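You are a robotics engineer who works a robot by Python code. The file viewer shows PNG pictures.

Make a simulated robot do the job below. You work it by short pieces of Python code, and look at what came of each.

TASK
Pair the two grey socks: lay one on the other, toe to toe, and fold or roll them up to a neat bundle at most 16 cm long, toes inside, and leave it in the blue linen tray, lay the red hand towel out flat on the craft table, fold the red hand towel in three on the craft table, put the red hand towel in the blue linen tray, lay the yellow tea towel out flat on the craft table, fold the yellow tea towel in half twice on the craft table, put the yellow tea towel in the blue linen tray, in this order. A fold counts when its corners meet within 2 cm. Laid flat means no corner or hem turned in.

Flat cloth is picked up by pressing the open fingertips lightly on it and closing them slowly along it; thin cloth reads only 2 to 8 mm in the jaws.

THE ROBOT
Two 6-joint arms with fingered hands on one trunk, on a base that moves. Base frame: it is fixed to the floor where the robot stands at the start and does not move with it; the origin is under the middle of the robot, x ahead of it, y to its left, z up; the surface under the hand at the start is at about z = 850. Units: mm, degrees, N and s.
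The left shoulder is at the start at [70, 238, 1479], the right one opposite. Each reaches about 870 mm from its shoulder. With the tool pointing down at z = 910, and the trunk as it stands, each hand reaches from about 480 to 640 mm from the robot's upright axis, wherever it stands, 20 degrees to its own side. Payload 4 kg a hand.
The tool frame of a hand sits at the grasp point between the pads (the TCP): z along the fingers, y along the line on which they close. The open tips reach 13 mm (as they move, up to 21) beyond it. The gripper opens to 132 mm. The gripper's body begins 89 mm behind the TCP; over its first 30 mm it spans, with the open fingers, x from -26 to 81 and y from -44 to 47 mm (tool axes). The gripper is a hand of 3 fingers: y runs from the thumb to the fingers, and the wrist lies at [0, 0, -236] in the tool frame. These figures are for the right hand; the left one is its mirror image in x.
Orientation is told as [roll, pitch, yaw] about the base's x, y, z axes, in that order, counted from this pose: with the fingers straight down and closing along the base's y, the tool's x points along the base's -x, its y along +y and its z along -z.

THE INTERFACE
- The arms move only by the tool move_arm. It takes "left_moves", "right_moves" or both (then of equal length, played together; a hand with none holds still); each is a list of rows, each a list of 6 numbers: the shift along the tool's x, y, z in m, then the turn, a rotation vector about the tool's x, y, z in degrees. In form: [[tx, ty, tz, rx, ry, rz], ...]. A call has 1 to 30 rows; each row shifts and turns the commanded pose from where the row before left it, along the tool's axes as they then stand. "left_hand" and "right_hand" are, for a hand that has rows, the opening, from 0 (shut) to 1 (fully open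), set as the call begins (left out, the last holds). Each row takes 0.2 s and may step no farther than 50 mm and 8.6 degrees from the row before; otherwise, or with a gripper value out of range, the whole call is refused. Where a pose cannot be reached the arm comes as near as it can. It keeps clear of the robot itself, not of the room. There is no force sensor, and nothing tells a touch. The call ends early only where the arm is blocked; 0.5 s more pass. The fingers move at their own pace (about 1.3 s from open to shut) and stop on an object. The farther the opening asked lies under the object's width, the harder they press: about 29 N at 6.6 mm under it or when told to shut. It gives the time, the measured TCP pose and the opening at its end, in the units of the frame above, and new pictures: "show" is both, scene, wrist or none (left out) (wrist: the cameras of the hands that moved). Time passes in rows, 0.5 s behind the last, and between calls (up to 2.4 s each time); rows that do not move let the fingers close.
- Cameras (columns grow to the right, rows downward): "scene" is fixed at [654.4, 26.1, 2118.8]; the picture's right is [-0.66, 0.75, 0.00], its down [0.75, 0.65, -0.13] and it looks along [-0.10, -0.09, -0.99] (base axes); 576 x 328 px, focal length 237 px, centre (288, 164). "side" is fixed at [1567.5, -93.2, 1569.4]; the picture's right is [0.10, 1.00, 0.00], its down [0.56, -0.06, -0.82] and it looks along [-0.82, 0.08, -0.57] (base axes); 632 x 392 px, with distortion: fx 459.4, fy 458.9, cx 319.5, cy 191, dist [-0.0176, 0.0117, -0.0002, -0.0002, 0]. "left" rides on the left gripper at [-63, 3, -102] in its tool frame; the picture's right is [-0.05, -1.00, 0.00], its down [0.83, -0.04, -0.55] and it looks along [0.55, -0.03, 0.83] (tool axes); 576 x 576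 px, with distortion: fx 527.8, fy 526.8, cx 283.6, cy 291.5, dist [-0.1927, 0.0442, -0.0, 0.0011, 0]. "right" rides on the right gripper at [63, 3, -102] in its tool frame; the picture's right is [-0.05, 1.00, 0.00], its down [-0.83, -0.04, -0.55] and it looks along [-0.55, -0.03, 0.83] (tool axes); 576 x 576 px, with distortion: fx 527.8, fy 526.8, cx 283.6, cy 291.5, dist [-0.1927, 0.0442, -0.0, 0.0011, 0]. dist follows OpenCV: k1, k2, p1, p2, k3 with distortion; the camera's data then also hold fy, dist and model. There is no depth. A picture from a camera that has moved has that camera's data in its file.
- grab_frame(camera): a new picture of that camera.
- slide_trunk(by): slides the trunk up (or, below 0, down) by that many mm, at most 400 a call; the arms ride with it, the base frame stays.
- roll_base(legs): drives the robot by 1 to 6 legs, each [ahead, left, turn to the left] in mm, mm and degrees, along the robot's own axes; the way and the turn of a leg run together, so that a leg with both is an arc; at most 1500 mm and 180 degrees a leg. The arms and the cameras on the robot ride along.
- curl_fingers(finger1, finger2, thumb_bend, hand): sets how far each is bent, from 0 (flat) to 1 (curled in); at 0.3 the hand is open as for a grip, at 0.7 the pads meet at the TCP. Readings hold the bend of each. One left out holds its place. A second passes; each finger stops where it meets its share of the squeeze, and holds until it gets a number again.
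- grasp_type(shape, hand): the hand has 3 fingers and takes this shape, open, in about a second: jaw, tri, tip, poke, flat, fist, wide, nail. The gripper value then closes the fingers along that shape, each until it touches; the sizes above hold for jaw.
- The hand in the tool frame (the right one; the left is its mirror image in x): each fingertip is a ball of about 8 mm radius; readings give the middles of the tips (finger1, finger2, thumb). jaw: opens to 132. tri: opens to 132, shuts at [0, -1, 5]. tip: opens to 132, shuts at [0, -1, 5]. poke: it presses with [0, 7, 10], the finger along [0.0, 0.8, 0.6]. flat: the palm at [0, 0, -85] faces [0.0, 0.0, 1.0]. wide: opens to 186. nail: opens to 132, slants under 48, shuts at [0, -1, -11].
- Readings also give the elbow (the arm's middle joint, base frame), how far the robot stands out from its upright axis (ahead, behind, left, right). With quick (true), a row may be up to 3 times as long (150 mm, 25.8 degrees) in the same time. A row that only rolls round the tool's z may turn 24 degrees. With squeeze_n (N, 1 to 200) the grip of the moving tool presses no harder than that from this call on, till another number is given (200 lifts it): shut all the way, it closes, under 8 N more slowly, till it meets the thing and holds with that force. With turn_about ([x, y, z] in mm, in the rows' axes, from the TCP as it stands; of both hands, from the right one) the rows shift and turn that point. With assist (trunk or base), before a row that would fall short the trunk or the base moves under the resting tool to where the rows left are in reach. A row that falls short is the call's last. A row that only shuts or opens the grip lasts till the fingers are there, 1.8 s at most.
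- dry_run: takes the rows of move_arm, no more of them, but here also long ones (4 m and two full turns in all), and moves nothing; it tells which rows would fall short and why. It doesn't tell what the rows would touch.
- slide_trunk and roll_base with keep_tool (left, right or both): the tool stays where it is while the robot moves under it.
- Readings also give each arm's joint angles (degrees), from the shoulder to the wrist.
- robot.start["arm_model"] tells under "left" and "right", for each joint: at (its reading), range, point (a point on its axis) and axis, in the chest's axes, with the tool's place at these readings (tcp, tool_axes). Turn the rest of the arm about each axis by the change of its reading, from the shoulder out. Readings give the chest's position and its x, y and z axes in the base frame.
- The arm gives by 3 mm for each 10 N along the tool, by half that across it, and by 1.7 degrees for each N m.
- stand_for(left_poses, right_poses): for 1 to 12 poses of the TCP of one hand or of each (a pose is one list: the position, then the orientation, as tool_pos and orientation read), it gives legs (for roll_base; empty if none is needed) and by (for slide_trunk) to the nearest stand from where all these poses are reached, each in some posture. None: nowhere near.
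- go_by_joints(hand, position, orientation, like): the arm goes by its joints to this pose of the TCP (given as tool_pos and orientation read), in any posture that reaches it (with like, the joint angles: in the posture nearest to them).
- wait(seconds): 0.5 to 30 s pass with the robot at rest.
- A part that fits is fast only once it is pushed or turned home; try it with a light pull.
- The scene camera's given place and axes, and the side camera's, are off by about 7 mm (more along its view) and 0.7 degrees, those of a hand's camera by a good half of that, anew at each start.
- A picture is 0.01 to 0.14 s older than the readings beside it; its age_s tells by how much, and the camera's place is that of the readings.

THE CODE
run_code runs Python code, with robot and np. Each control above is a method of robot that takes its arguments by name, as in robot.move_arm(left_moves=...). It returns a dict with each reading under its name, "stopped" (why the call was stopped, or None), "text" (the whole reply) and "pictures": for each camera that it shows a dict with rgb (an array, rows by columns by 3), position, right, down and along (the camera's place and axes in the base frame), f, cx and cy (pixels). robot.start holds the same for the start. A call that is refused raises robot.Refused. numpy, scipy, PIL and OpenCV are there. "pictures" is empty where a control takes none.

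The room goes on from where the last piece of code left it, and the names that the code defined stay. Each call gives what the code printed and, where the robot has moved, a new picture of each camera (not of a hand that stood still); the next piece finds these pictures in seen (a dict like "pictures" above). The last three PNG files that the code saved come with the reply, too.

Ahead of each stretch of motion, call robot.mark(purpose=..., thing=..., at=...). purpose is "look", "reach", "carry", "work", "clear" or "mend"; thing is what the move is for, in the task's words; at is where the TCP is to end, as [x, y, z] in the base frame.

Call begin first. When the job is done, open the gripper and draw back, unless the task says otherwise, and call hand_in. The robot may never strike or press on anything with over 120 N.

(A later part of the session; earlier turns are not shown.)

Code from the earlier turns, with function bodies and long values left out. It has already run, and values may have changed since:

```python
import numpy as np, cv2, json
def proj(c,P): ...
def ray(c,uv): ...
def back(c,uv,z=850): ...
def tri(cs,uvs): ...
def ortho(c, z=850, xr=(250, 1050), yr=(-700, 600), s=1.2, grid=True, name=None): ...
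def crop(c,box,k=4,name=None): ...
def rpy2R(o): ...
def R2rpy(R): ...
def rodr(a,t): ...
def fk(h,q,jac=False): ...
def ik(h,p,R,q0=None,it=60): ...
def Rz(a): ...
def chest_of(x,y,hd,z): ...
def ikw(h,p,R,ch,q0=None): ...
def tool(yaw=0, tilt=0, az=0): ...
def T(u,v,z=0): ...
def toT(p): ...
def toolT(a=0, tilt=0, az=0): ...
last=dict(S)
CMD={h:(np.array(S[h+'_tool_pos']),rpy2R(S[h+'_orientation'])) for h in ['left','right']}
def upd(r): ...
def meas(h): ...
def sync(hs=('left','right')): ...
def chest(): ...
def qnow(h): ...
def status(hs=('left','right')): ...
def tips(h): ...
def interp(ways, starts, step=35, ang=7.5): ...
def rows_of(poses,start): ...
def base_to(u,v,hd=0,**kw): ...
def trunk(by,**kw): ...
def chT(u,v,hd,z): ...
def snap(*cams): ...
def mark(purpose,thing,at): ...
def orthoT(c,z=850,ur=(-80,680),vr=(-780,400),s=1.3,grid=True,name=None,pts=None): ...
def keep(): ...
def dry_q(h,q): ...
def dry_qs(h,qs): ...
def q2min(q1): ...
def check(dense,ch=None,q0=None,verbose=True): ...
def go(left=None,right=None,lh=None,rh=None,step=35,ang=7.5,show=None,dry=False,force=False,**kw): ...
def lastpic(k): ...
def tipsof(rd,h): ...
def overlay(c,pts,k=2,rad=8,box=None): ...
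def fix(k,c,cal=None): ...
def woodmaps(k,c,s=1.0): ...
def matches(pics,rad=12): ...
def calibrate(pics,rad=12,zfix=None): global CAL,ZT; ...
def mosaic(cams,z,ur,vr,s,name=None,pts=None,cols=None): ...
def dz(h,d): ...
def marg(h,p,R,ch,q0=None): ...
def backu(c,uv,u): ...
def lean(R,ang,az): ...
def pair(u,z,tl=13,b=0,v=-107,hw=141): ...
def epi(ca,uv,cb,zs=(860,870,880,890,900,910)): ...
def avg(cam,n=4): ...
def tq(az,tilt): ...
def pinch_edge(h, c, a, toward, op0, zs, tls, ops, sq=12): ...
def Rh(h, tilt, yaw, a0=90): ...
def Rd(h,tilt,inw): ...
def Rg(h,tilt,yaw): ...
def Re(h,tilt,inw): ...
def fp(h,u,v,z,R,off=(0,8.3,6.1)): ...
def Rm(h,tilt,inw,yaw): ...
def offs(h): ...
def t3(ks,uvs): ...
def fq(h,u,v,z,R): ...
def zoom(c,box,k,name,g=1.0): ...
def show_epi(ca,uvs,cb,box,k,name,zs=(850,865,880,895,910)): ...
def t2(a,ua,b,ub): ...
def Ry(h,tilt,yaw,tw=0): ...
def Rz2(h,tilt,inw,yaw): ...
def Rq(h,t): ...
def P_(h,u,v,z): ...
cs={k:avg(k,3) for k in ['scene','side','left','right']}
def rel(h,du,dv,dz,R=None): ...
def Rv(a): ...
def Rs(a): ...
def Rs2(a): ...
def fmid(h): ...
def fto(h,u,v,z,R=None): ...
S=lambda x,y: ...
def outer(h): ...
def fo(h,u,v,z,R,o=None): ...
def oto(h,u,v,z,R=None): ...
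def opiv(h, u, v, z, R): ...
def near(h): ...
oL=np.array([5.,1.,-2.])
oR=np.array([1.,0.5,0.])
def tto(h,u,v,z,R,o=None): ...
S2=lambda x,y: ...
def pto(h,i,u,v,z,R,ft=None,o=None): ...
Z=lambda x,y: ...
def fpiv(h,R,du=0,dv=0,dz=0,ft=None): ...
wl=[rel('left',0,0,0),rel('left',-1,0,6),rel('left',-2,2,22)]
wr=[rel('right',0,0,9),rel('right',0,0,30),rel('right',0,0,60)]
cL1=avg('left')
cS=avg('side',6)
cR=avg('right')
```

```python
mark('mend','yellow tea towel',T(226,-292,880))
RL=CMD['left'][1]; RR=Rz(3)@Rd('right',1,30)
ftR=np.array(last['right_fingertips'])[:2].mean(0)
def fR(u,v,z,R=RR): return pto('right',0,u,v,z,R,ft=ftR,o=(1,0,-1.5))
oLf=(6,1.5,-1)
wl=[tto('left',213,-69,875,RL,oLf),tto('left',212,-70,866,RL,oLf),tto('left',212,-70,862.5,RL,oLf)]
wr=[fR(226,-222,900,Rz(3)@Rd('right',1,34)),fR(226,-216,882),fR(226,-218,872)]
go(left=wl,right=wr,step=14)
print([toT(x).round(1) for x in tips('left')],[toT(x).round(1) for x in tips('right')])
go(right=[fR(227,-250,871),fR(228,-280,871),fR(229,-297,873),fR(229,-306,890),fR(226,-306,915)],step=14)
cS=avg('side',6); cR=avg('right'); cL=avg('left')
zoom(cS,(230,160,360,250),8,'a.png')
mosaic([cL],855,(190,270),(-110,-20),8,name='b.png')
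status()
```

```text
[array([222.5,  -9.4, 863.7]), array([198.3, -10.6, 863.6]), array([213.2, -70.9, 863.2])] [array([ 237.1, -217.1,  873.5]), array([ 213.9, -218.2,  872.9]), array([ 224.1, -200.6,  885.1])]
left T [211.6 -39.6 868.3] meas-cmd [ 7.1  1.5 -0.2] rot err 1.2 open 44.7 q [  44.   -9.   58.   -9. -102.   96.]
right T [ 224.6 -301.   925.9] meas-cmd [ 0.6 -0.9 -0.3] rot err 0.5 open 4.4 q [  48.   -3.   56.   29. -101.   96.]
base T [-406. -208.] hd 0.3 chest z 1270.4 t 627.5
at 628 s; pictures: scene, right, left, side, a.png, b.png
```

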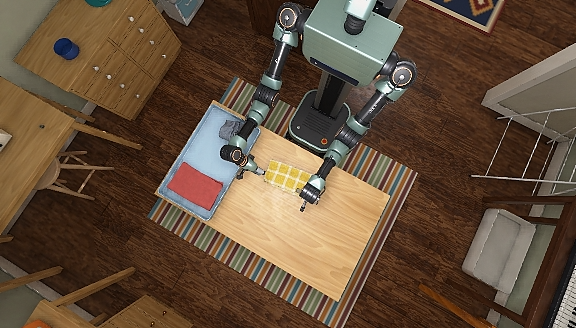

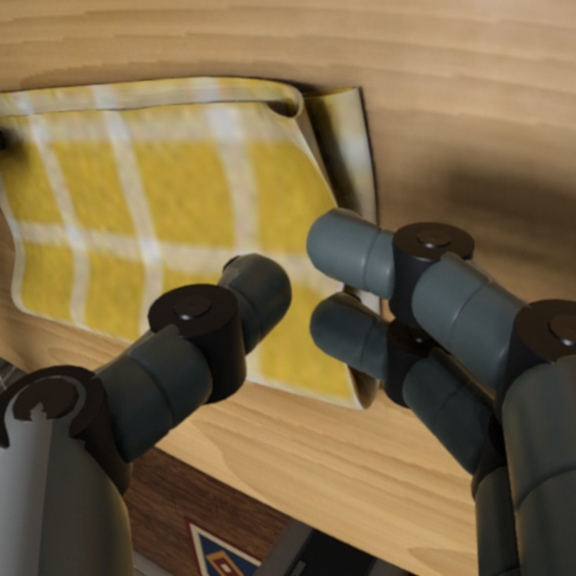

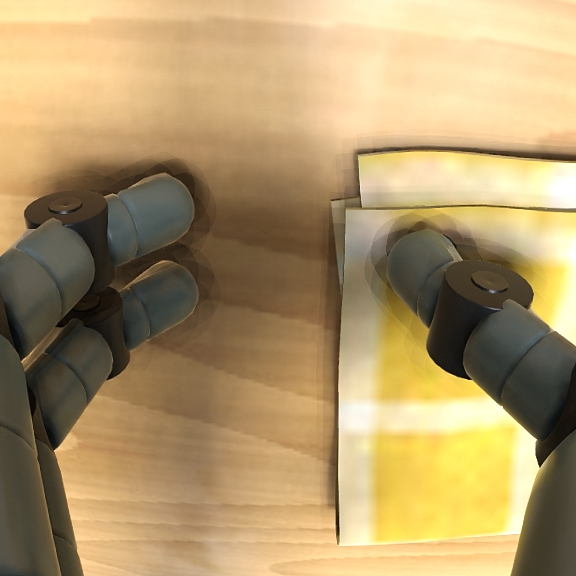

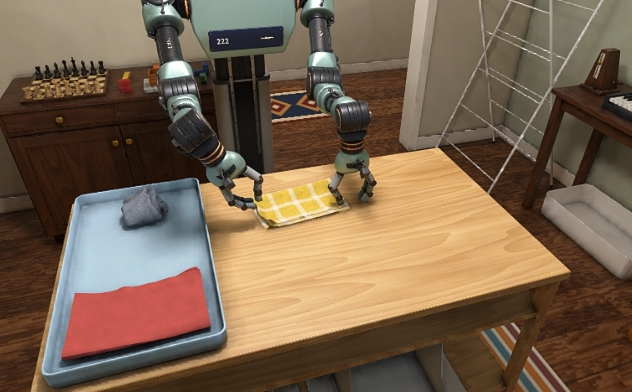

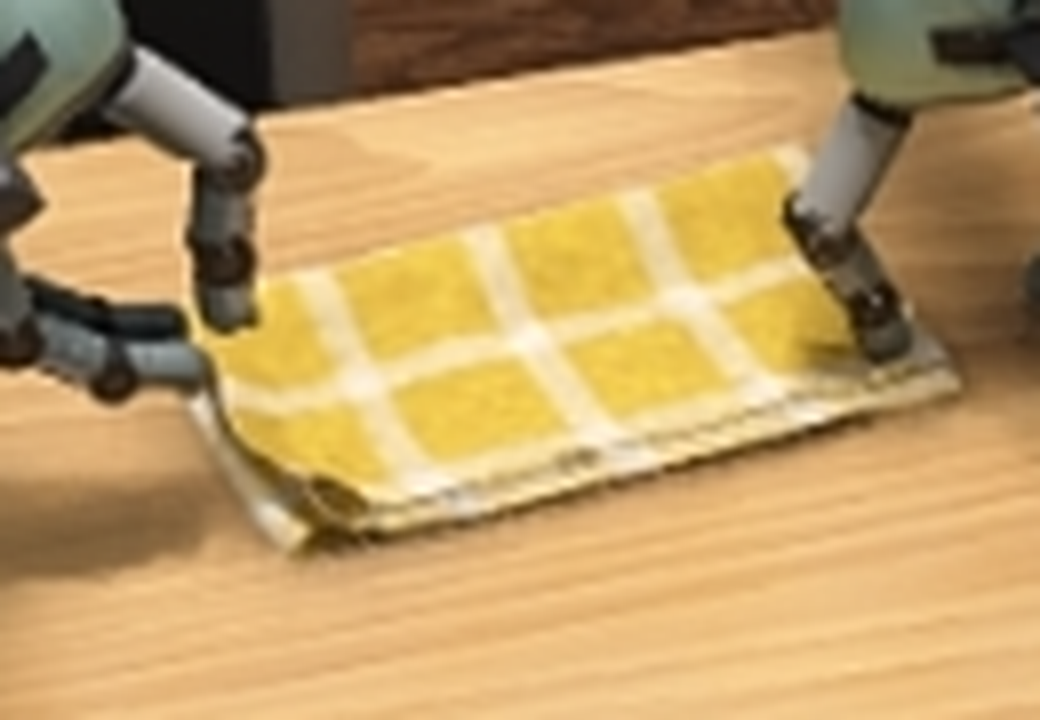

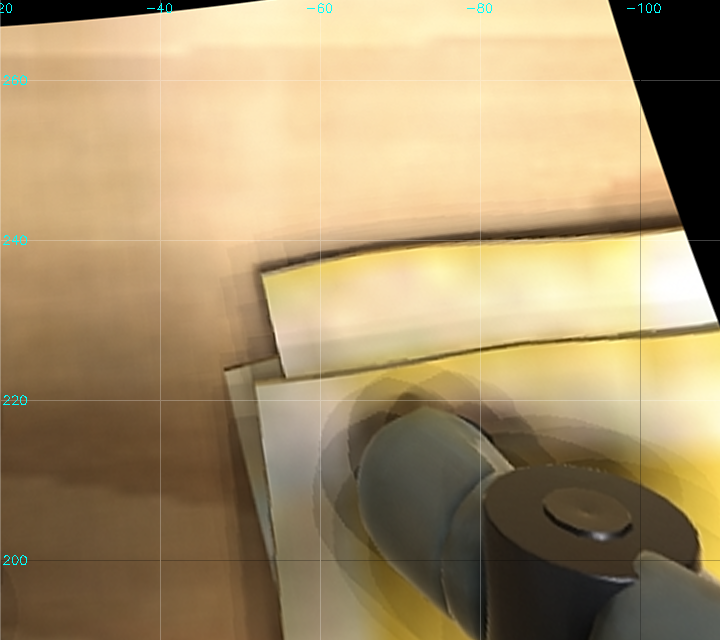

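```python
cs['side']=cS; cs['right']=cR; cs['left']=cL
print('near-left top', t3(['side','right','left'],[S(795,147),(15,306),(340,544)]))
print('near-left top', t3(['right','left'],[(15,306),(340,544)]))
for z in (852,860,868): print(z,[toT(back(cR,np.array([p]),z)[0]).round(0)[:2] for p in [(15,308),(100,333),(250,381),(362,408),(378,390),(360,88),(295,115)]])
print('tube',t3(['side','right'],[S(315,478),(293,115)]))
```

```text
near-left top (array([108. , -68. , 874.1]), [0.7, 0.3, 0.5])
near-left top (array([108. , -67.5, 874.2]), [0.1, 0.1])
852 [array([ 76., -22.]), array([  93., -121.]), array([ 106., -234.]), array([ 118., -295.]), array([ 132., -301.]), array([ 257., -283.]), array([ 244., -259.])]
860 [array([ 87., -38.]), array([ 102., -132.]), array([ 116., -240.]), array([ 127., -298.]), array([ 140., -303.]), array([ 258., -286.]), array([ 247., -263.])]
868 [array([ 98., -54.]), array([ 112., -143.]), array([ 125., -245.]), array([ 135., -300.]), array([ 148., -306.]), array([ 260., -289.]), array([ 249., -268.])]
tube (array([ 251.7, -271.3,  877.3]), [0.7, 0.7])
at 628 s; pictures: none, as the robot has not moved
```

```python
vc=-181
for bu in (-470,-485):
    ch=chT(bu,vc,0,1270)
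    for t in (0,5):
        print(bu,t,marg('left',*fp('left',142,-96,862,Rg('left',t,42)),ch,[40,-5,60,0,-95,-40]),marg('right',*fp('right',160,-266,862,Rg('right',t,38)),ch,[40,-5,60,0,-95,-40]))
    print(' high',marg('left',*fp('left',142,-96,915,Rg('left',5,42)),ch,[40,-5,60,0,-95,-40]),marg('right',*fp('right',160,-266,915,Rg('right',5,38)),ch,[40,-5,60,0,-95,-40]))
for bu in (-560,-575):
    ch=chT(bu,vc,0,1270)
    for u,t in ((50,5),(35,18),(20,32),(-5,44)):
        print(bu,u,t,marg('left',*fp('left',u,-96,862,Rg('left',t,42)),ch,[40,-5,60,0,-95,-40]),marg('right',*fp('right',u,-266,862,Rg('right',t,38)),ch,[40,-5,60,0,-95,-40]))
print(oL,oR, last['left_fingertips'], last['right_fingertips'])
print([k for k in last.keys()])
```

```text
Traceback (most recent call last):
  File "code282", line 3, in <module>
    ch=chT(bu,vc,0,1270)
  File "code5", line 86, in chT
    p=T(u,v); return chest_of(p[0],p[1],TH+hd,z)
                     ~~~~~~~~^^^^^^^^^^^^^^^^^^^
  File "code4", line 34, in chest_of
    return np.array([x,y,0])+Rz(hd)@np.array([-7.4,-3.8,0])+[0,0,z], Rz(hd)@np.array(S['chest axes']).T
                                                                                     ~^^^^^^^^^^^^^^
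TypeError: 'function' object is not subscriptable
at 628 s; pictures: none, as the robot has not moved
```

```python
def chest_of(x,y,hd,z):
    return np.array([x,y,0])+Rz(hd)@np.array([-7.4,-3.8,0])+[0,0,z], Rz(hd)@np.array(robot.start['chest axes']).T
print(chT(-406,-208,0.3,1270)[0],chest()[0])
vc=-181; q0=[40,-5,60,0,-95,-40]
for bu in (-470,-485):
    ch=chT(bu,vc,0,1270)
    for t in (0,5):
        print(bu,t,marg('left',*fp('left',142,-96,862,Rg('left',t,42)),ch,q0),marg('right',*fp('right',160,-266,862,Rg('right',t,38)),ch,q0))
    print(' high',marg('left',*fp('left',142,-96,915,Rg('left',5,42)),ch,q0),marg('right',*fp('right',160,-266,915,Rg('right',5,38)),ch,q0))
for bu in (-560,-575):
    ch=chT(bu,vc,0,1270)
    for u,t in ((50,5),(35,18),(20,32),(-5,44)):
        print(bu,u,t,marg('left',*fp('left',u,-96,862,Rg('left',t,42)),ch,q0),marg('right',*fp('right',u,-266,862,Rg('right',t,38)),ch,q0))
print(oL,oR, last['left_fingertips'], last['right_fingertips'])
print([k for k in last.keys()])
```

```text
[   9.6990111  -214.55373689 1270.        ] [   4.3 -215.  1270.4]
-470 0 {'e': 0.0, 'body': -0.5, 'q': [41.0, -17.0, 61.0, -13.0, -104.0, -34.0]} {'e': 0.0, 'body': 1.9, 'q': [46.0, -16.0, 54.0, -11.0, -101.0, -29.0]}
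-470 5 {'e': 0.0, 'body': -1.3, 'q': [37.0, -17.0, 68.0, -11.0, -102.0, -35.0]} {'e': 0.0, 'body': 1.1, 'q': [41.0, -16.0, 62.0, -10.0, -100.0, -30.0]}
 high {'e': 0.0, 'body': -1.2, 'q': [40.0, -18.0, 73.0, -12.0, -110.0, -35.0]} {'e': 0.0, 'body': 0.9, 'q': [44.0, -16.0, 67.0, -10.0, -107.0, -30.0]}
-485 0 {'e': 0.0, 'body': 1.3, 'q': [45.0, -16.0, 55.0, -12.0, -101.0, -33.0]} {'e': 0.0, 'body': 3.8, 'q': [50.0, -15.0, 47.0, -10.0, -98.0, -28.0]}
-485 5 {'e': 0.0, 'body': 0.7, 'q': [41.0, -16.0, 63.0, -10.0, -100.0, -34.0]} {'e': 0.0, 'body': 2.8, 'q': [45.0, -15.0, 56.0, -8.0, -97.0, -29.0]}
 high {'e': 0.0, 'body': 0.6, 'q': [43.0, -17.0, 68.0, -10.0, -108.0, -34.0]} {'e': 0.0, 'body': 2.7, 'q': [47.0, -16.0, 62.0, -9.0, -105.0, -29.0]}
-560 50 5 {'e': 0.0, 'body': -1.5, 'q': [37.0, -17.0, 69.0, -11.0, -102.0, -35.0]} {'e': 0.0, 'body': -1.5, 'q': [37.0, -17.0, 70.0, -11.0, -103.0, -31.0]}
-560 35 18 {'e': 0.1, 'body': -4.2, 'q': [25.0, -16.0, 87.0, -3.0, -98.0, -38.0]} {'e': 0.1, 'body': -4.9, 'q': [24.0, -16.0, 87.0, -5.0, -97.0, -34.0]}
-560 20 32 {'e': 0.0, 'body': -2.9, 'q': [14.0, -12.0, 99.0, 9.0, -88.0, -40.0]} {'e': 0.0, 'body': -4.0, 'q': [13.0, -13.0, 100.0, 6.0, -87.0, -37.0]}
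-560 -5 44 {'e': 0.0, 'body': 0.7, 'q': [3.0, -8.0, 107.0, 21.0, -77.0, -43.0]} {'e': 0.0, 'body': -0.9, 'q': [2.0, -10.0, 108.0, 18.0, -75.0, -40.0]}
-575 50 5 {'e': 0.0, 'body': 0.5, 'q': [40.0, -16.0, 64.0, -10.0, -100.0, -34.0]} {'e': 0.0, 'body': 0.5, 'q': [40.0, -16.0, 64.0, -10.0, -101.0, -30.0]}
-575 35 18 {'e': 0.0, 'body': -2.4, 'q': [28.0, -15.0, 82.0, -2.0, -96.0, -37.0]} {'e': 0.0, 'body': -3.0, 'q': [27.0, -15.0, 83.0, -4.0, -96.0, -34.0]}
-575 20 32 {'e': 0.0, 'body': -2.1, 'q': [16.0, -11.0, 95.0, 9.0, -87.0, -40.0]} {'e': 0.0, 'body': -3.1, 'q': [15.0, -12.0, 96.0, 7.0, -86.0, -36.0]}
-575 -5 44 {'e': 0.1, 'body': 1.3, 'q': [6.0, -8.0, 104.0, 21.0, -76.0, -42.0]} {'e': 0.0, 'body': -0.3, 'q': [4.0, -9.0, 105.0, 18.0, -75.0, -40.0]}
[ 5.  1. -2.] [1.  0.5 0. ] [[-12.1, 29.9, 5.9], [12.1, 29.6, 5.4], [0.0, -31.7, 3.9]] [[11.9, 10.1, 5.4], [-11.3, 10.2, 5.4], [0.0, -10.6, 3.7]]
['stopped', 'text', 'clock', 'left_tool_pos', 'left_orientation', 'left_opening', 'left_shape', 'left_bend', 'left_fingertips', 'left_joint angles', 'left_elbow', 'right_tool_pos', 'right_orientation', 'right_opening', 'right_shape', 'right_bend', 'right_fingertips', 'right_joint angles', 'right_elbow', 'trunk travel left (down, up)', 'robot x, y, heading', 'stands out', 'chest position', 'chest axes', 'pictures', 'arm_model', 'left hand out of reach, approached as far as the arm can', "left joints allow a turn about the tool's z of", "right joints allow a turn about the tool's z of", 'cut short', 'stopped in row 6 (right hand)']
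at 628 s; pictures: none, as the robot has not moved
```

```python
ch=chT(-492,vc,0,1270)
for z in (862,915): print(marg('left',*fp('left',142,-95,z,Rg('left',4,42)),ch,q0),marg('right',*fp('right',160,-267,z,Rg('right',4,42)),ch,q0))
for bu in (-600,-610):
    ch=chT(bu,vc,0,1270)
    for u,t in ((30,4),(25,15),(15,25),(5,35),(-5,44)):
        print(bu,u,t,marg('left',*fp('left',u,-95,862,Rg('left',t,42)),ch,q0),marg('right',*fp('right',u,-267,862,Rg('right',t,42)),ch,q0))
    for u,z in ((20,930),(40,1000),(40,1060)):
        print(' lift',u,z,marg('left',*fp('left',u,-95,z,Rm('left',26,26,4)),ch,q0),marg('right',*fp('right',u,-267,z,Rm('right',26,26,4)),ch,q0))
```

```text
{'e': 0.0, 'body': 1.8, 'q': [43.0, -16.0, 59.0, -9.0, -99.0, -33.0]} {'e': 0.0, 'body': 4.2, 'q': [48.0, -14.0, 51.0, -7.0, -96.0, -33.0]}
{'e': 0.0, 'body': 1.6, 'q': [46.0, -16.0, 64.0, -10.0, -107.0, -34.0]} {'e': 0.0, 'body': 4.0, 'q': [50.0, -15.0, 57.0, -8.0, -104.0, -33.0]}
-600 30 4 {'e': 0.0, 'body': 1.3, 'q': [42.0, -16.0, 60.0, -10.0, -100.0, -34.0]} {'e': 0.0, 'body': 1.6, 'q': [42.0, -15.0, 61.0, -9.0, -100.0, -34.0]}
-600 25 15 {'e': 0.0, 'body': -0.4, 'q': [33.0, -14.0, 75.0, -3.0, -96.0, -36.0]} {'e': 0.0, 'body': 0.0, 'q': [33.0, -14.0, 76.0, -3.0, -97.0, -36.0]}
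-600 15 25 {'e': 0.1, 'body': -1.4, 'q': [24.0, -12.0, 86.0, 4.0, -91.0, -38.0]} {'e': 0.1, 'body': -0.9, 'q': [24.0, -12.0, 87.0, 5.0, -91.0, -38.0]}
-600 5 35 {'e': 0.0, 'body': -0.5, 'q': [17.0, -10.0, 94.0, 13.0, -84.0, -40.0]} {'e': 0.0, 'body': 0.1, 'q': [16.0, -9.0, 94.0, 14.0, -84.0, -40.0]}
-600 -5 44 {'e': 0.0, 'body': 2.3, 'q': [10.0, -7.0, 98.0, 22.0, -75.0, -42.0]} {'e': 0.0, 'body': 2.9, 'q': [10.0, -6.0, 99.0, 23.0, -75.0, -42.0]}
 lift 20 930 {'e': 0.0, 'body': 4.4, 'q': [25.0, -7.0, 94.0, 21.0, -95.0, -2.0]} {'e': 0.0, 'body': 5.0, 'q': [25.0, -6.0, 94.0, 21.0, -95.0, -2.0]}
 lift 40 1000 {'e': 0.0, 'body': 7.6, 'q': [35.0, -7.0, 93.0, 21.0, -102.0, 2.0]} {'e': 0.0, 'body': 8.2, 'q': [34.0, -6.0, 93.0, 22.0, -102.0, 2.0]}
 lift 40 1060 {'e': 0.1, 'body': 9.6, 'q': [41.0, -7.0, 95.0, 22.0, -109.0, 6.0]} {'e': 0.1, 'body': 10.2, 'q': [41.0, -7.0, 95.0, 23.0, -109.0, 6.0]}
-610 30 4 {'e': 0.0, 'body': 2.5, 'q': [45.0, -15.0, 56.0, -9.0, -98.0, -33.0]} {'e': 0.0, 'body': 2.8, 'q': [44.0, -15.0, 57.0, -9.0, -98.0, -33.0]}
-610 25 15 {'e': 0.0, 'body': 0.9, 'q': [35.0, -14.0, 72.0, -3.0, -95.0, -36.0]} {'e': 0.0, 'body': 1.2, 'q': [35.0, -13.0, 72.0, -2.0, -95.0, -36.0]}
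-610 15 25 {'e': 0.0, 'body': -0.3, 'q': [26.0, -12.0, 84.0, 5.0, -90.0, -38.0]} {'e': 0.0, 'body': 0.2, 'q': [26.0, -11.0, 84.0, 5.0, -90.0, -38.0]}
-610 5 35 {'e': 0.0, 'body': -0.1, 'q': [18.0, -9.0, 92.0, 13.0, -83.0, -40.0]} {'e': 0.0, 'body': 0.5, 'q': [18.0, -9.0, 92.0, 14.0, -83.0, -40.0]}
-610 -5 44 {'e': 0.0, 'body': 2.6, 'q': [12.0, -7.0, 96.0, 22.0, -75.0, -42.0]} {'e': 0.0, 'body': 3.2, 'q': [12.0, -6.0, 96.0, 23.0, -75.0, -42.0]}
 lift 20 930 {'e': 0.0, 'body': 5.2, 'q': [27.0, -7.0, 92.0, 21.0, -94.0, -2.0]} {'e': 0.0, 'body': 5.8, 'q': [27.0, -6.0, 92.0, 22.0, -94.0, -2.0]}
 lift 40 1000 {'e': 0.0, 'body': 8.5, 'q': [36.0, -7.0, 91.0, 22.0, -101.0, 2.0]} {'e': 0.0, 'body': 9.0, 'q': [36.0, -6.0, 91.0, 22.0, -101.0, 2.0]}
 lift 40 1060 {'e': 0.1, 'body': 10.3, 'q': [42.0, -7.0, 92.0, 22.0, -108.0, 5.0]} {'e': 0.1, 'body': 10.8, 'q': [42.0, -6.0, 92.0, 23.0, -108.0, 6.0]}
at 628 s; pictures: none, as the robot has not moved
```

```python
mark('clear','yellow tea towel',T(205,-32,905))
cLa=cL
go(left=[rel('left',0,0,10),rel('left',-6,8,38)],step=20)
cLb=avg('left')
mosaic([cLb],855,(190,270),(-110,-20),8,name='a.png')
zoom(cLa,(310,130,410,230),8,'b.png'); zoom(cLb,(320,90,420,190),8,'c.png')
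```

```text
at 629 s; pictures: scene, left, side, a.png, b.png, c.png
```

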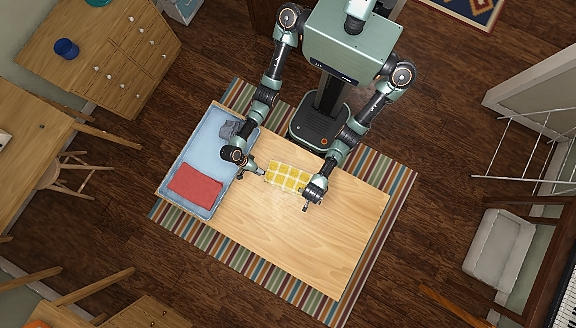

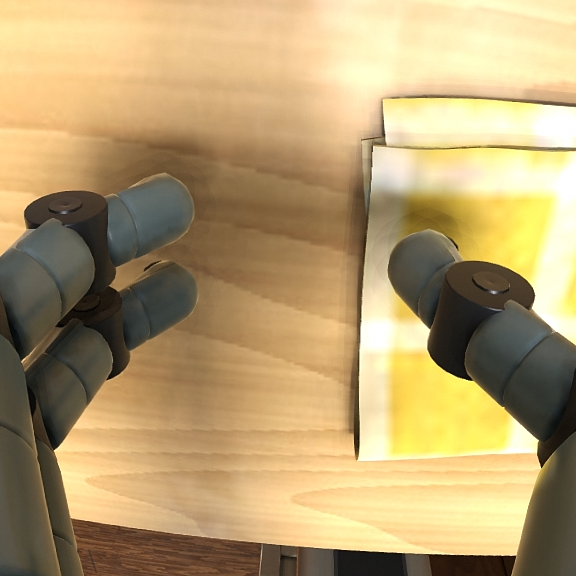

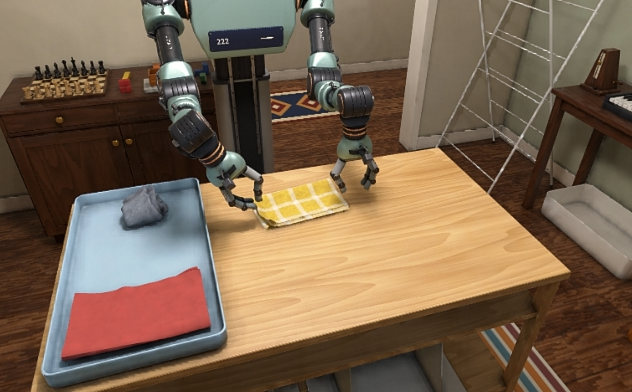

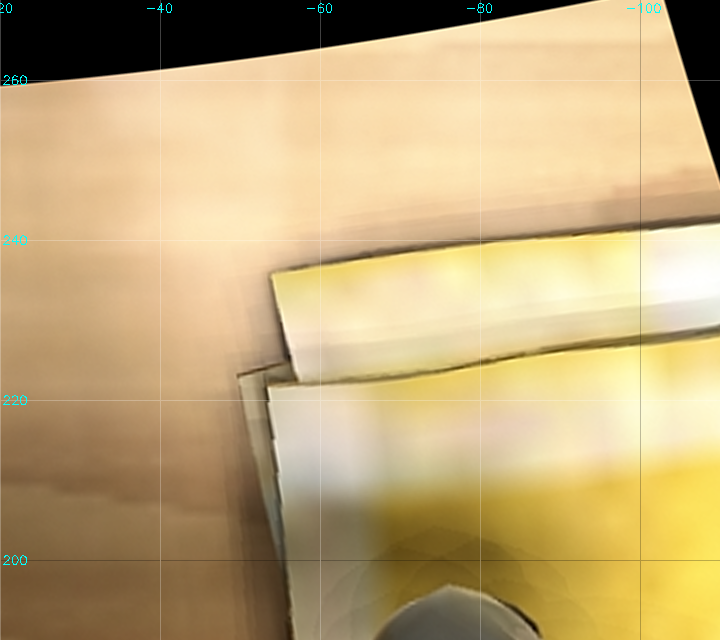

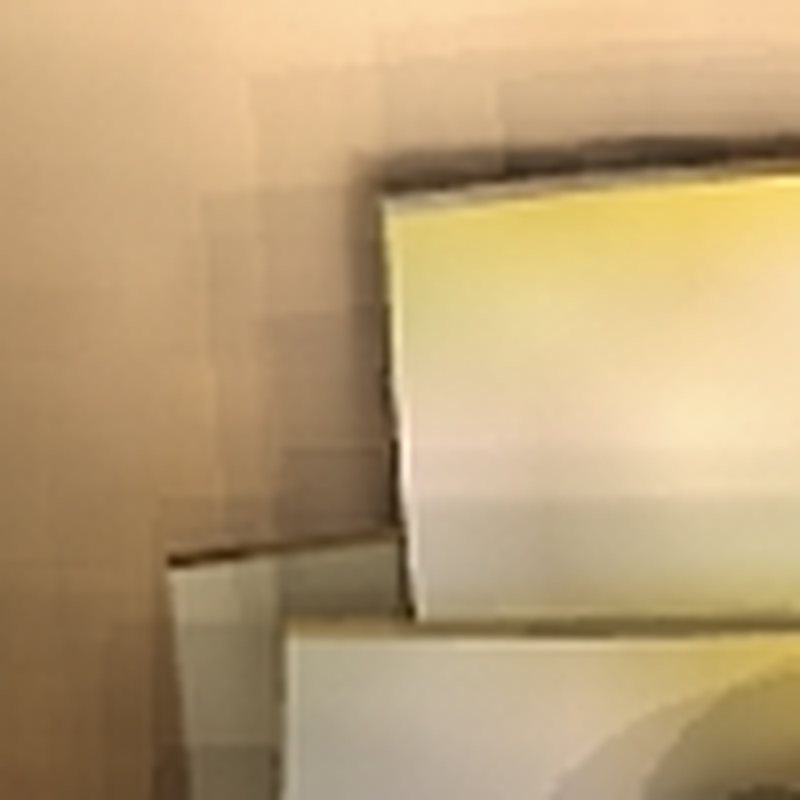

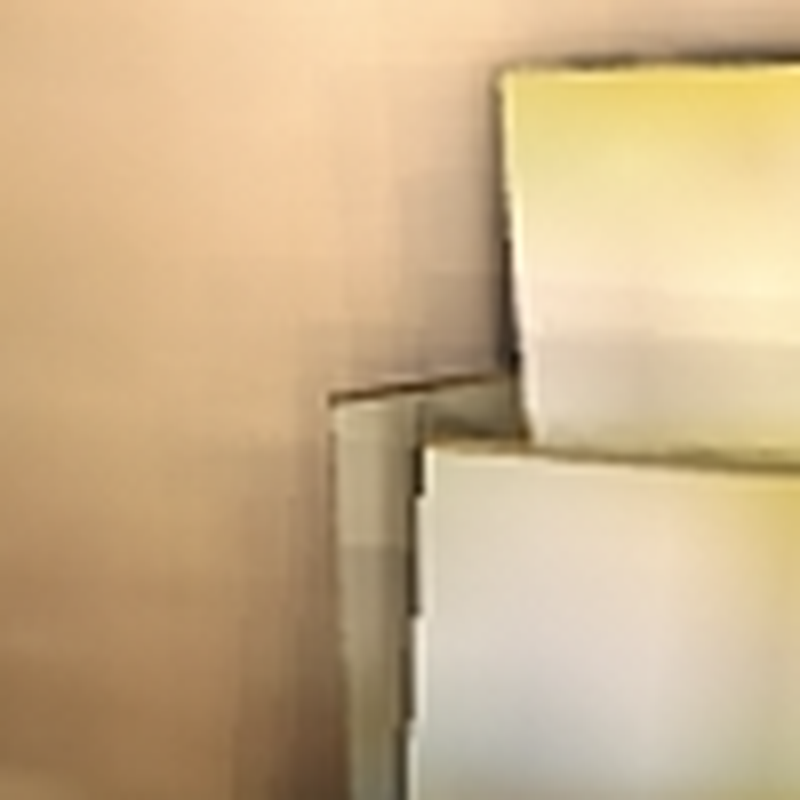

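```python
mark('reach','yellow tea towel',T(136,-90,915))
base_to(-492,-181,0)
status()
wl=[fq('left',140,-45,915,Rg('left',2,12)),fq('left',142,-95,905,Rg('left',4,42))]
wr=[fq('right',158,-295,920,Rg('right',2,12)),fq('right',160,-267,905,Rg('right',4,42))]
d=go(left=wl,right=wr,ang=8.4,dry=True)
```

```text
left T [121.6  -8.2 903.5] meas-cmd [0. 0. 0.] rot err 0.0 open 45.4 q [  44.   -8.   65.   -9. -108.   95.]
right T [ 139.  -278.1  925. ] meas-cmd [0. 0. 0.] rot err 0.0 open 4.4 q [  48.   -3.   55.   28. -102.   96.]
base T [-493. -182.] hd -0.3 chest z 1270.6 t 630.3
left 17 rows; bad [] qmin [  42.  -16.   64.  -11. -111.  -34.] qmax [  44.  -10.   69.   -9. -106.   87.]
right 17 rows; bad [] qmin [  49.  -15.   46.   -9. -107.  -33.] qmax [  56.   -3.   57.   27. -102.   89.]
every row is in reach
left fingertips at the last pose, as now bent (base frame): [[535.0, -7.0, 910.0], [547.0, 14.0, 910.0], [487.0, 34.0, 907.0]]
right fingertips at the last pose, as now bent (base frame): [[571.0, -141.0, 906.0], [591.0, -155.0, 906.0], [569.0, -165.0, 906.0]]
at 630 s; pictures: scene, right, left, side
```

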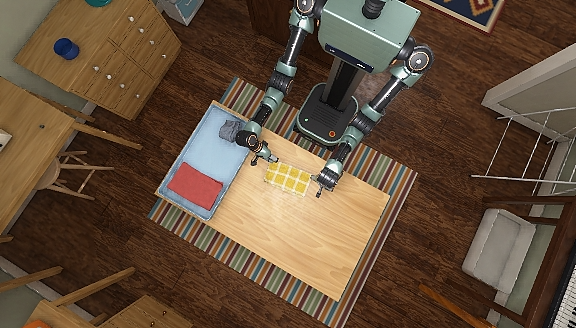

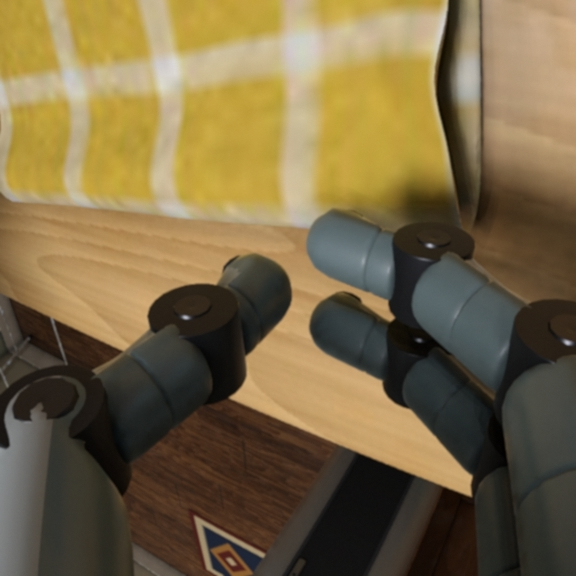

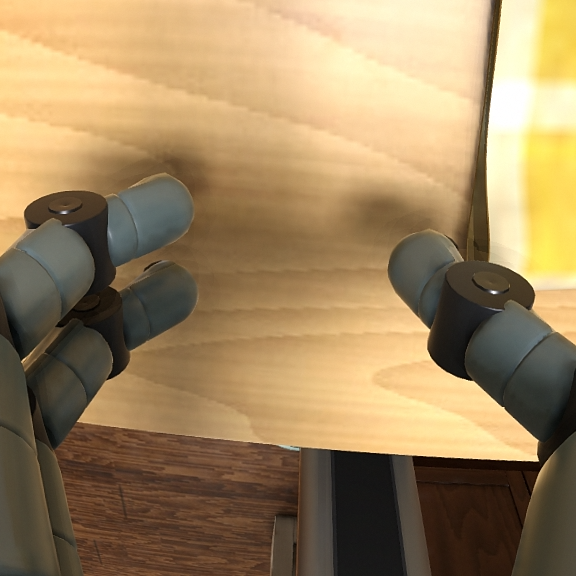

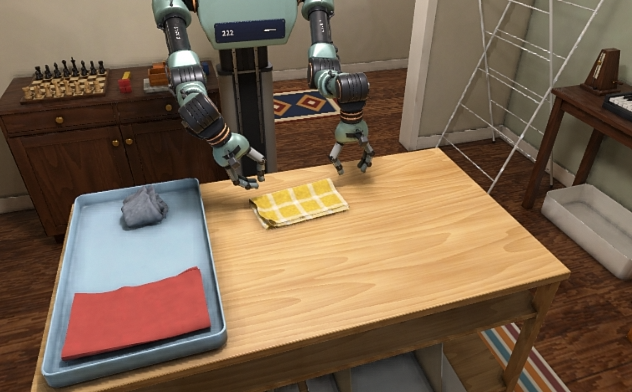

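```python
cL0=avg('left'); cR0=avg('right')
go(left=wl,right=wr,ang=8.4,squeeze_n=30)
for h in ('left','right'):
    upd(robot.curl_fingers(finger1=.7,finger2=.7,thumb_bend=.2,hand=h))
status()
for h in ('left','right'): print(h,last[h+'_fingertips'],[toT(x).round(1) for x in tips(h)])
cL=avg('left'); cR=avg('right'); cS=avg('side')
mosaic([cL0,cR0,cL,cR],866,(60,280),(-340,-20),1.8,name='a.png',cols=2)
```

```text
left T [129.6 -89.2 913. ] meas-cmd [-1.1  0.7  0.5] rot err 0.2 open 82.5 q [  46.  -15.   62.   -9. -105.  -33.]
right T [ 153.  -273.   909.4] meas-cmd [ 0.3  0.4 -1.1] rot err 0.4 open 61.8 q [ 52. -15.  50.  -7. -99. -32.]
base T [-492. -182.] hd -0.3 chest z 1270.6 t 636.6
left [[-11.7, 7.8, 4.4], [12.1, 7.0, 4.7], [-0.4, -88.1, -2.4]] [array([ 127.8, -103.3,  909.2]), array([143.1, -85.1, 908.8]), array([ 63.7, -30.7, 909.1])]
right [[12.8, 7.6, 5.0], [-12.1, 8.0, 4.2], [0.2, -67.5, 3.9]] [array([ 150.3, -258.1,  904.9]), array([ 167.2, -276.4,  905.9]), array([ 103. , -317.6,  900.4])]
at 637 s; pictures: scene, right, left, side, a.png
```

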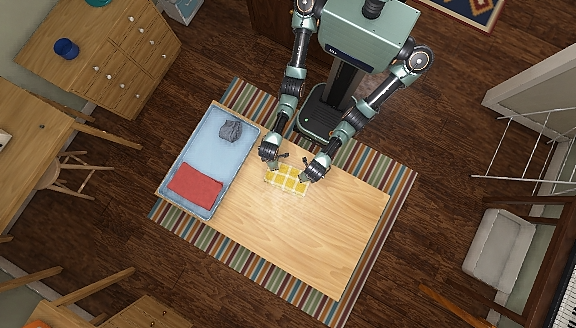

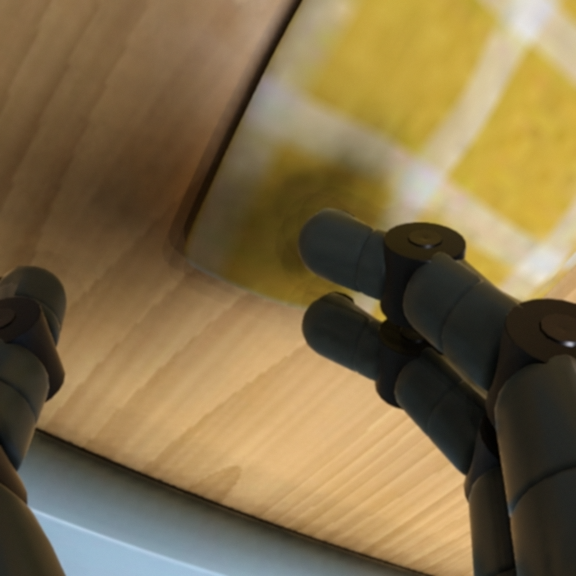

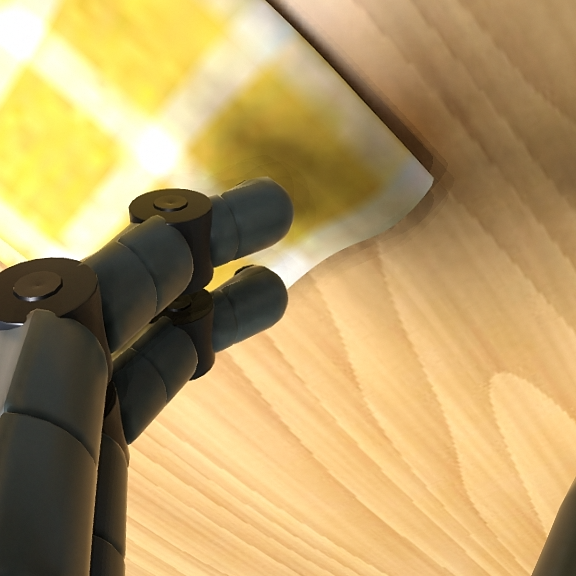

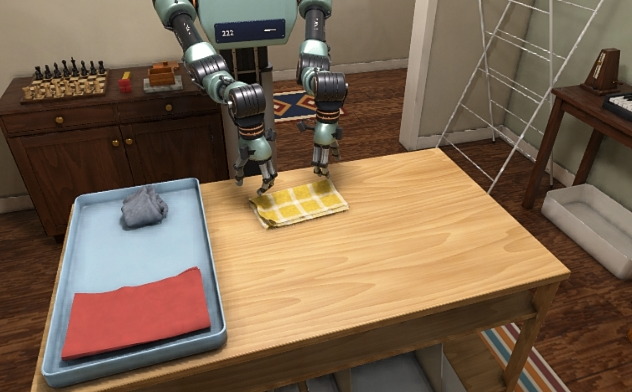

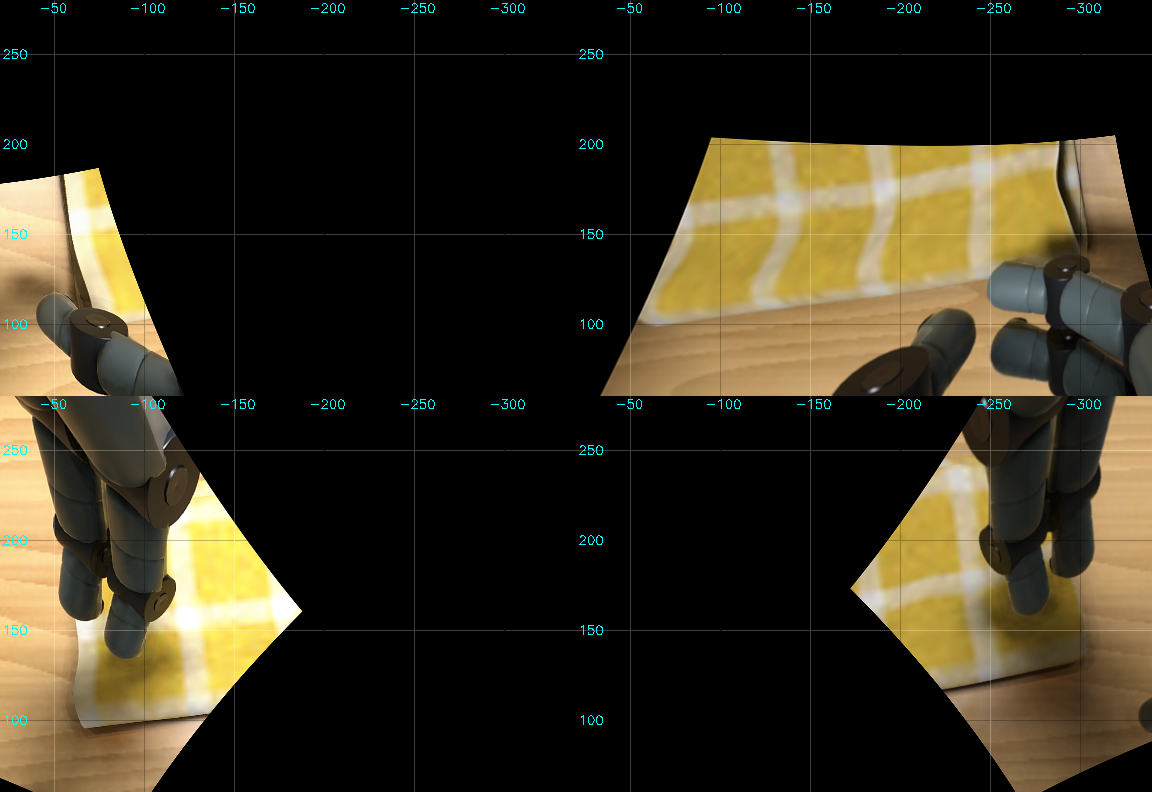

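```python
oL=np.array([-1,0.7,0.3]); oR=np.array([0.3,0.4,-1.0])
def fw(h,u,v,z,R):
    o=oL if h=='left' else oR
    return fp(h,u-o[0],v-o[1],z-o[2],R,off=(0.2,7.6,4.6))
mark('reach','yellow tea towel',T(131,-91,866))
go(left=[fw('left',136,-96,886,Rg('left',1,42))],right=[fw('right',162,-261,886,Rg('right',1,42))])
status()
for h in ('left','right'): print(h,last[h+'_fingertips'],[toT(x).round(1) for x in tips(h)])
```

```text
left T [130.  -91.1 891.3] meas-cmd [-1.3  0.3  1.1] rot err 0.4 open 83.0 q [  47.  -15.   55.  -10. -102.  -32.]
right T [ 155.7 -265.9  892.1] meas-cmd [-0.6  0.7  0.6] rot err 0.6 open 78.7 q [ 56. -15.  39.  -8. -95. -30.]
base T [-492. -182.] hd -0.3 chest z 1270.6 t 637.4
left [[-11.7, 7.8, 4.4], [12.1, 7.0, 4.7], [0.3, -89.3, -3.1]] [array([ 128.1, -105.1,  887.1]), array([143.3, -86.8, 886.8]), array([ 63.5, -31.4, 892.4])]
right [[12.8, 7.6, 5.0], [-12.1, 8.0, 4.2], [0.3, -84.9, -0.3]] [array([ 152.9, -251.2,  887.3]), array([ 169.8, -269.5,  888.1]), array([  92.3, -322.3,  890. ])]
at 637 s; pictures: scene, right, left, side
```

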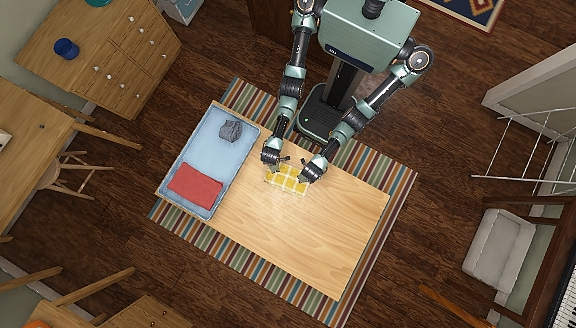

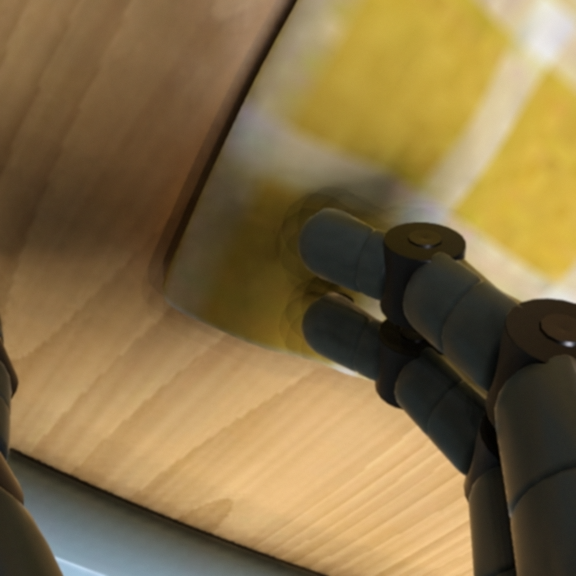

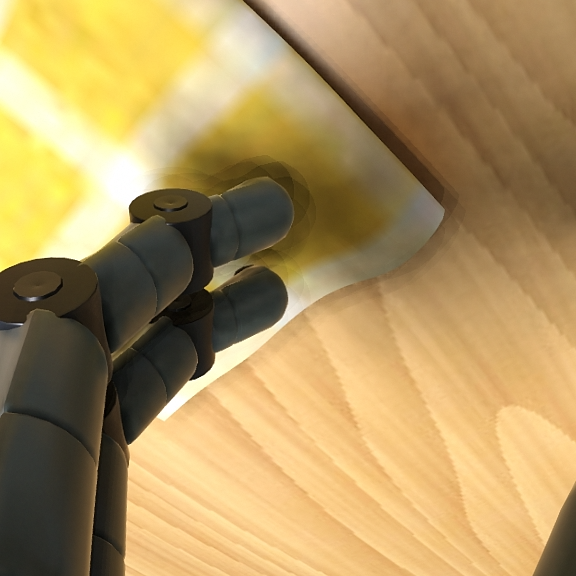

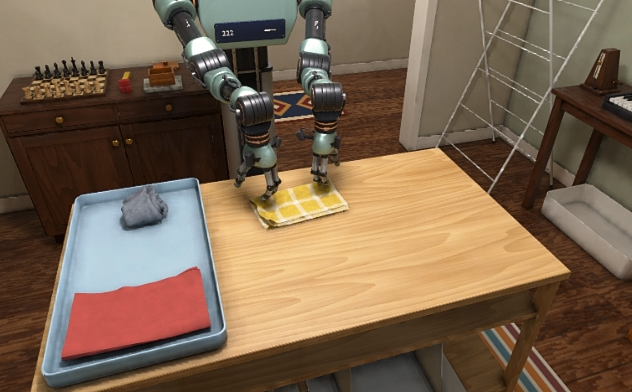

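```python
RL=Rg('left',1,42); RR=Rg('right',0,42)
go(left=[fpiv('left',RL,0,0,-19),fpiv('left',RL,0,0,-26.5)],right=[fpiv('right',RR,0,0,-20),fpiv('right',RR,0,0,-27.2)],step=10)
status()
for h in ('left','right'): print(h,last[h+'_fingertips'],[toT(x).round(1) for x in tips(h)])
cS=avg('side'); zoom(cS,(230,160,360,250),8,'a.png')
```

```text
left T [131.8 -91.2 868.2] meas-cmd [0.5 0.6 4.5] rot err 0.6 open 81.9 q [ 47. -15.  51. -10. -98. -32.]
right T [ 156.7 -265.9  865.8] meas-cmd [0.4 0.8 1.4] rot err 0.7 open 82.5 q [ 59. -15.  29.  -8. -88. -29.]
base T [-492. -182.] hd -0.3 chest z 1271.0 t 638.4
left [[-11.7, 7.8, 4.4], [12.3, 6.6, 4.7], [0.3, -89.3, -3.1]] [array([ 129.9, -105.2,  864. ]), array([145. , -86.5, 863.7]), array([ 65.2, -31.6, 869. ])]
right [[12.8, 7.6, 5.0], [-12.1, 8.0, 4.2], [-0.1, -88.4, -3.2]] [array([ 153.9, -251.3,  860.8]), array([ 170.8, -269.6,  861.7]), array([  90.8, -324.8,  868.1])]
at 638 s; pictures: scene, right, left, side, a.png
```

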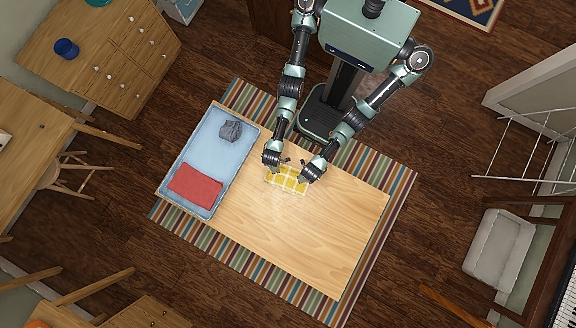

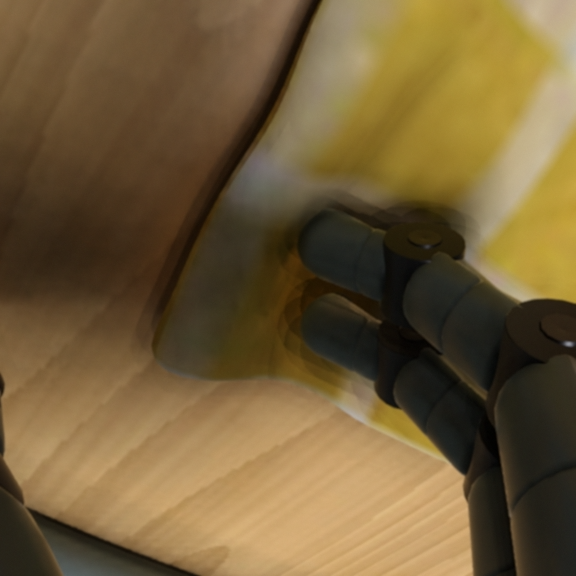

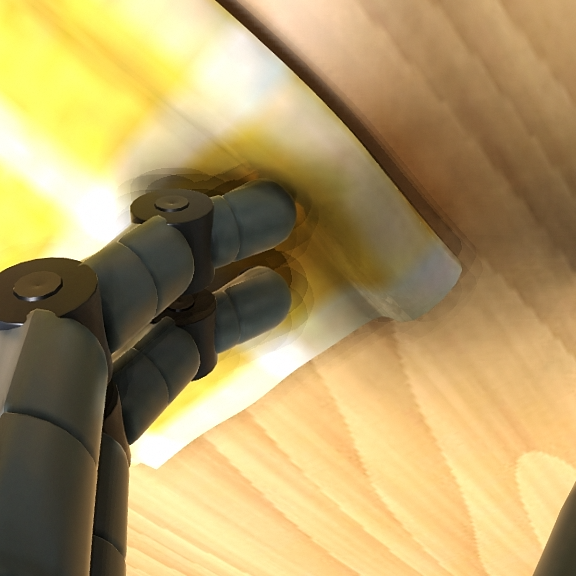

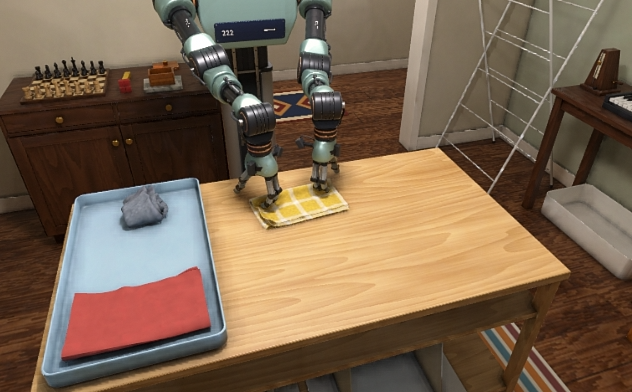

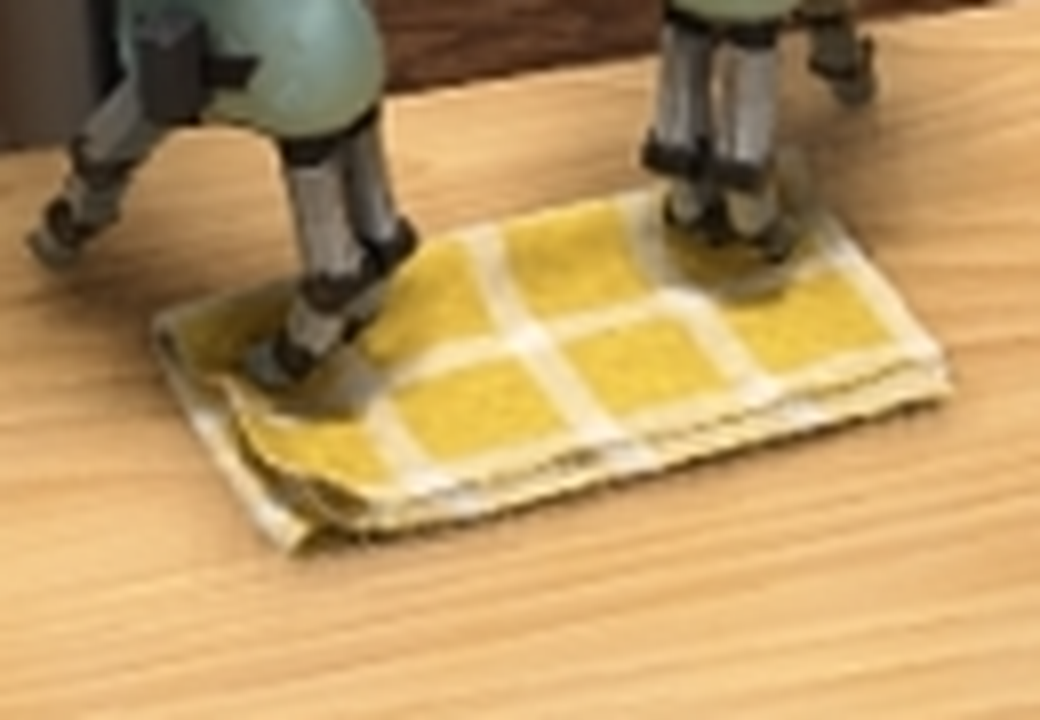

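```python
mark('work','yellow tea towel',T(12,-91,866))
go(left=[rel('left',0,0,0.8)],right=[rel('right',0,0,-2)])
for h in ('left','right'): print(h,offs(h).round(1),fmid(h).round(1))
base_to(-612,-182,-0.3)
status()
for h in ('left','right'): print(h,last[h+'_fingertips'],[toT(x).round(1) for x in tips(h)])
cS=avg('side'); zoom(cS,(230,140,360,230),8,'a.png')
cL=avg('left'); cR=avg('right')
mosaic([cL,cR,cS],858,(-60,180),(-340,-20),1.8,name='b.png',cols=1)
```

```text
left [0.2 0.7 3.6] [137.  -95.6 863.7]
right [0.5 1.8 4.2] [ 162.4 -260.3  862.9]
left T [ 14.1 -92.2 867.9] meas-cmd [0. 0. 0.] rot err 0.0 open 82.0 q [ 47. -15.  50. -10. -97. -32.]
right T [  40.4 -267.1  866.3] meas-cmd [0. 0. 0.] rot err 0.0 open 80.6 q [ 59. -15.  27.  -7. -87. -29.]
base T [-609. -184.] hd -0.7 chest z 1271.3 t 640.7
left [[-11.8, 6.7, 5.1], [12.7, 7.0, 4.4], [0.3, -89.3, -3.1]] [array([  11.3, -105.6,  862.9]), array([ 27.9, -87.5, 863.7]), array([-52.4, -32.5, 868.8])]
right [[12.3, 5.0, 4.1], [-11.7, 5.8, 4.7], [-0.1, -88.4, -3.2]] [array([  35.9, -254.6,  862.2]), array([  52.6, -271.9,  861.7]), array([ -25.1, -326.5,  868.3])]
at 641 s; pictures: scene, right, left, side, a.png, b.png
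```

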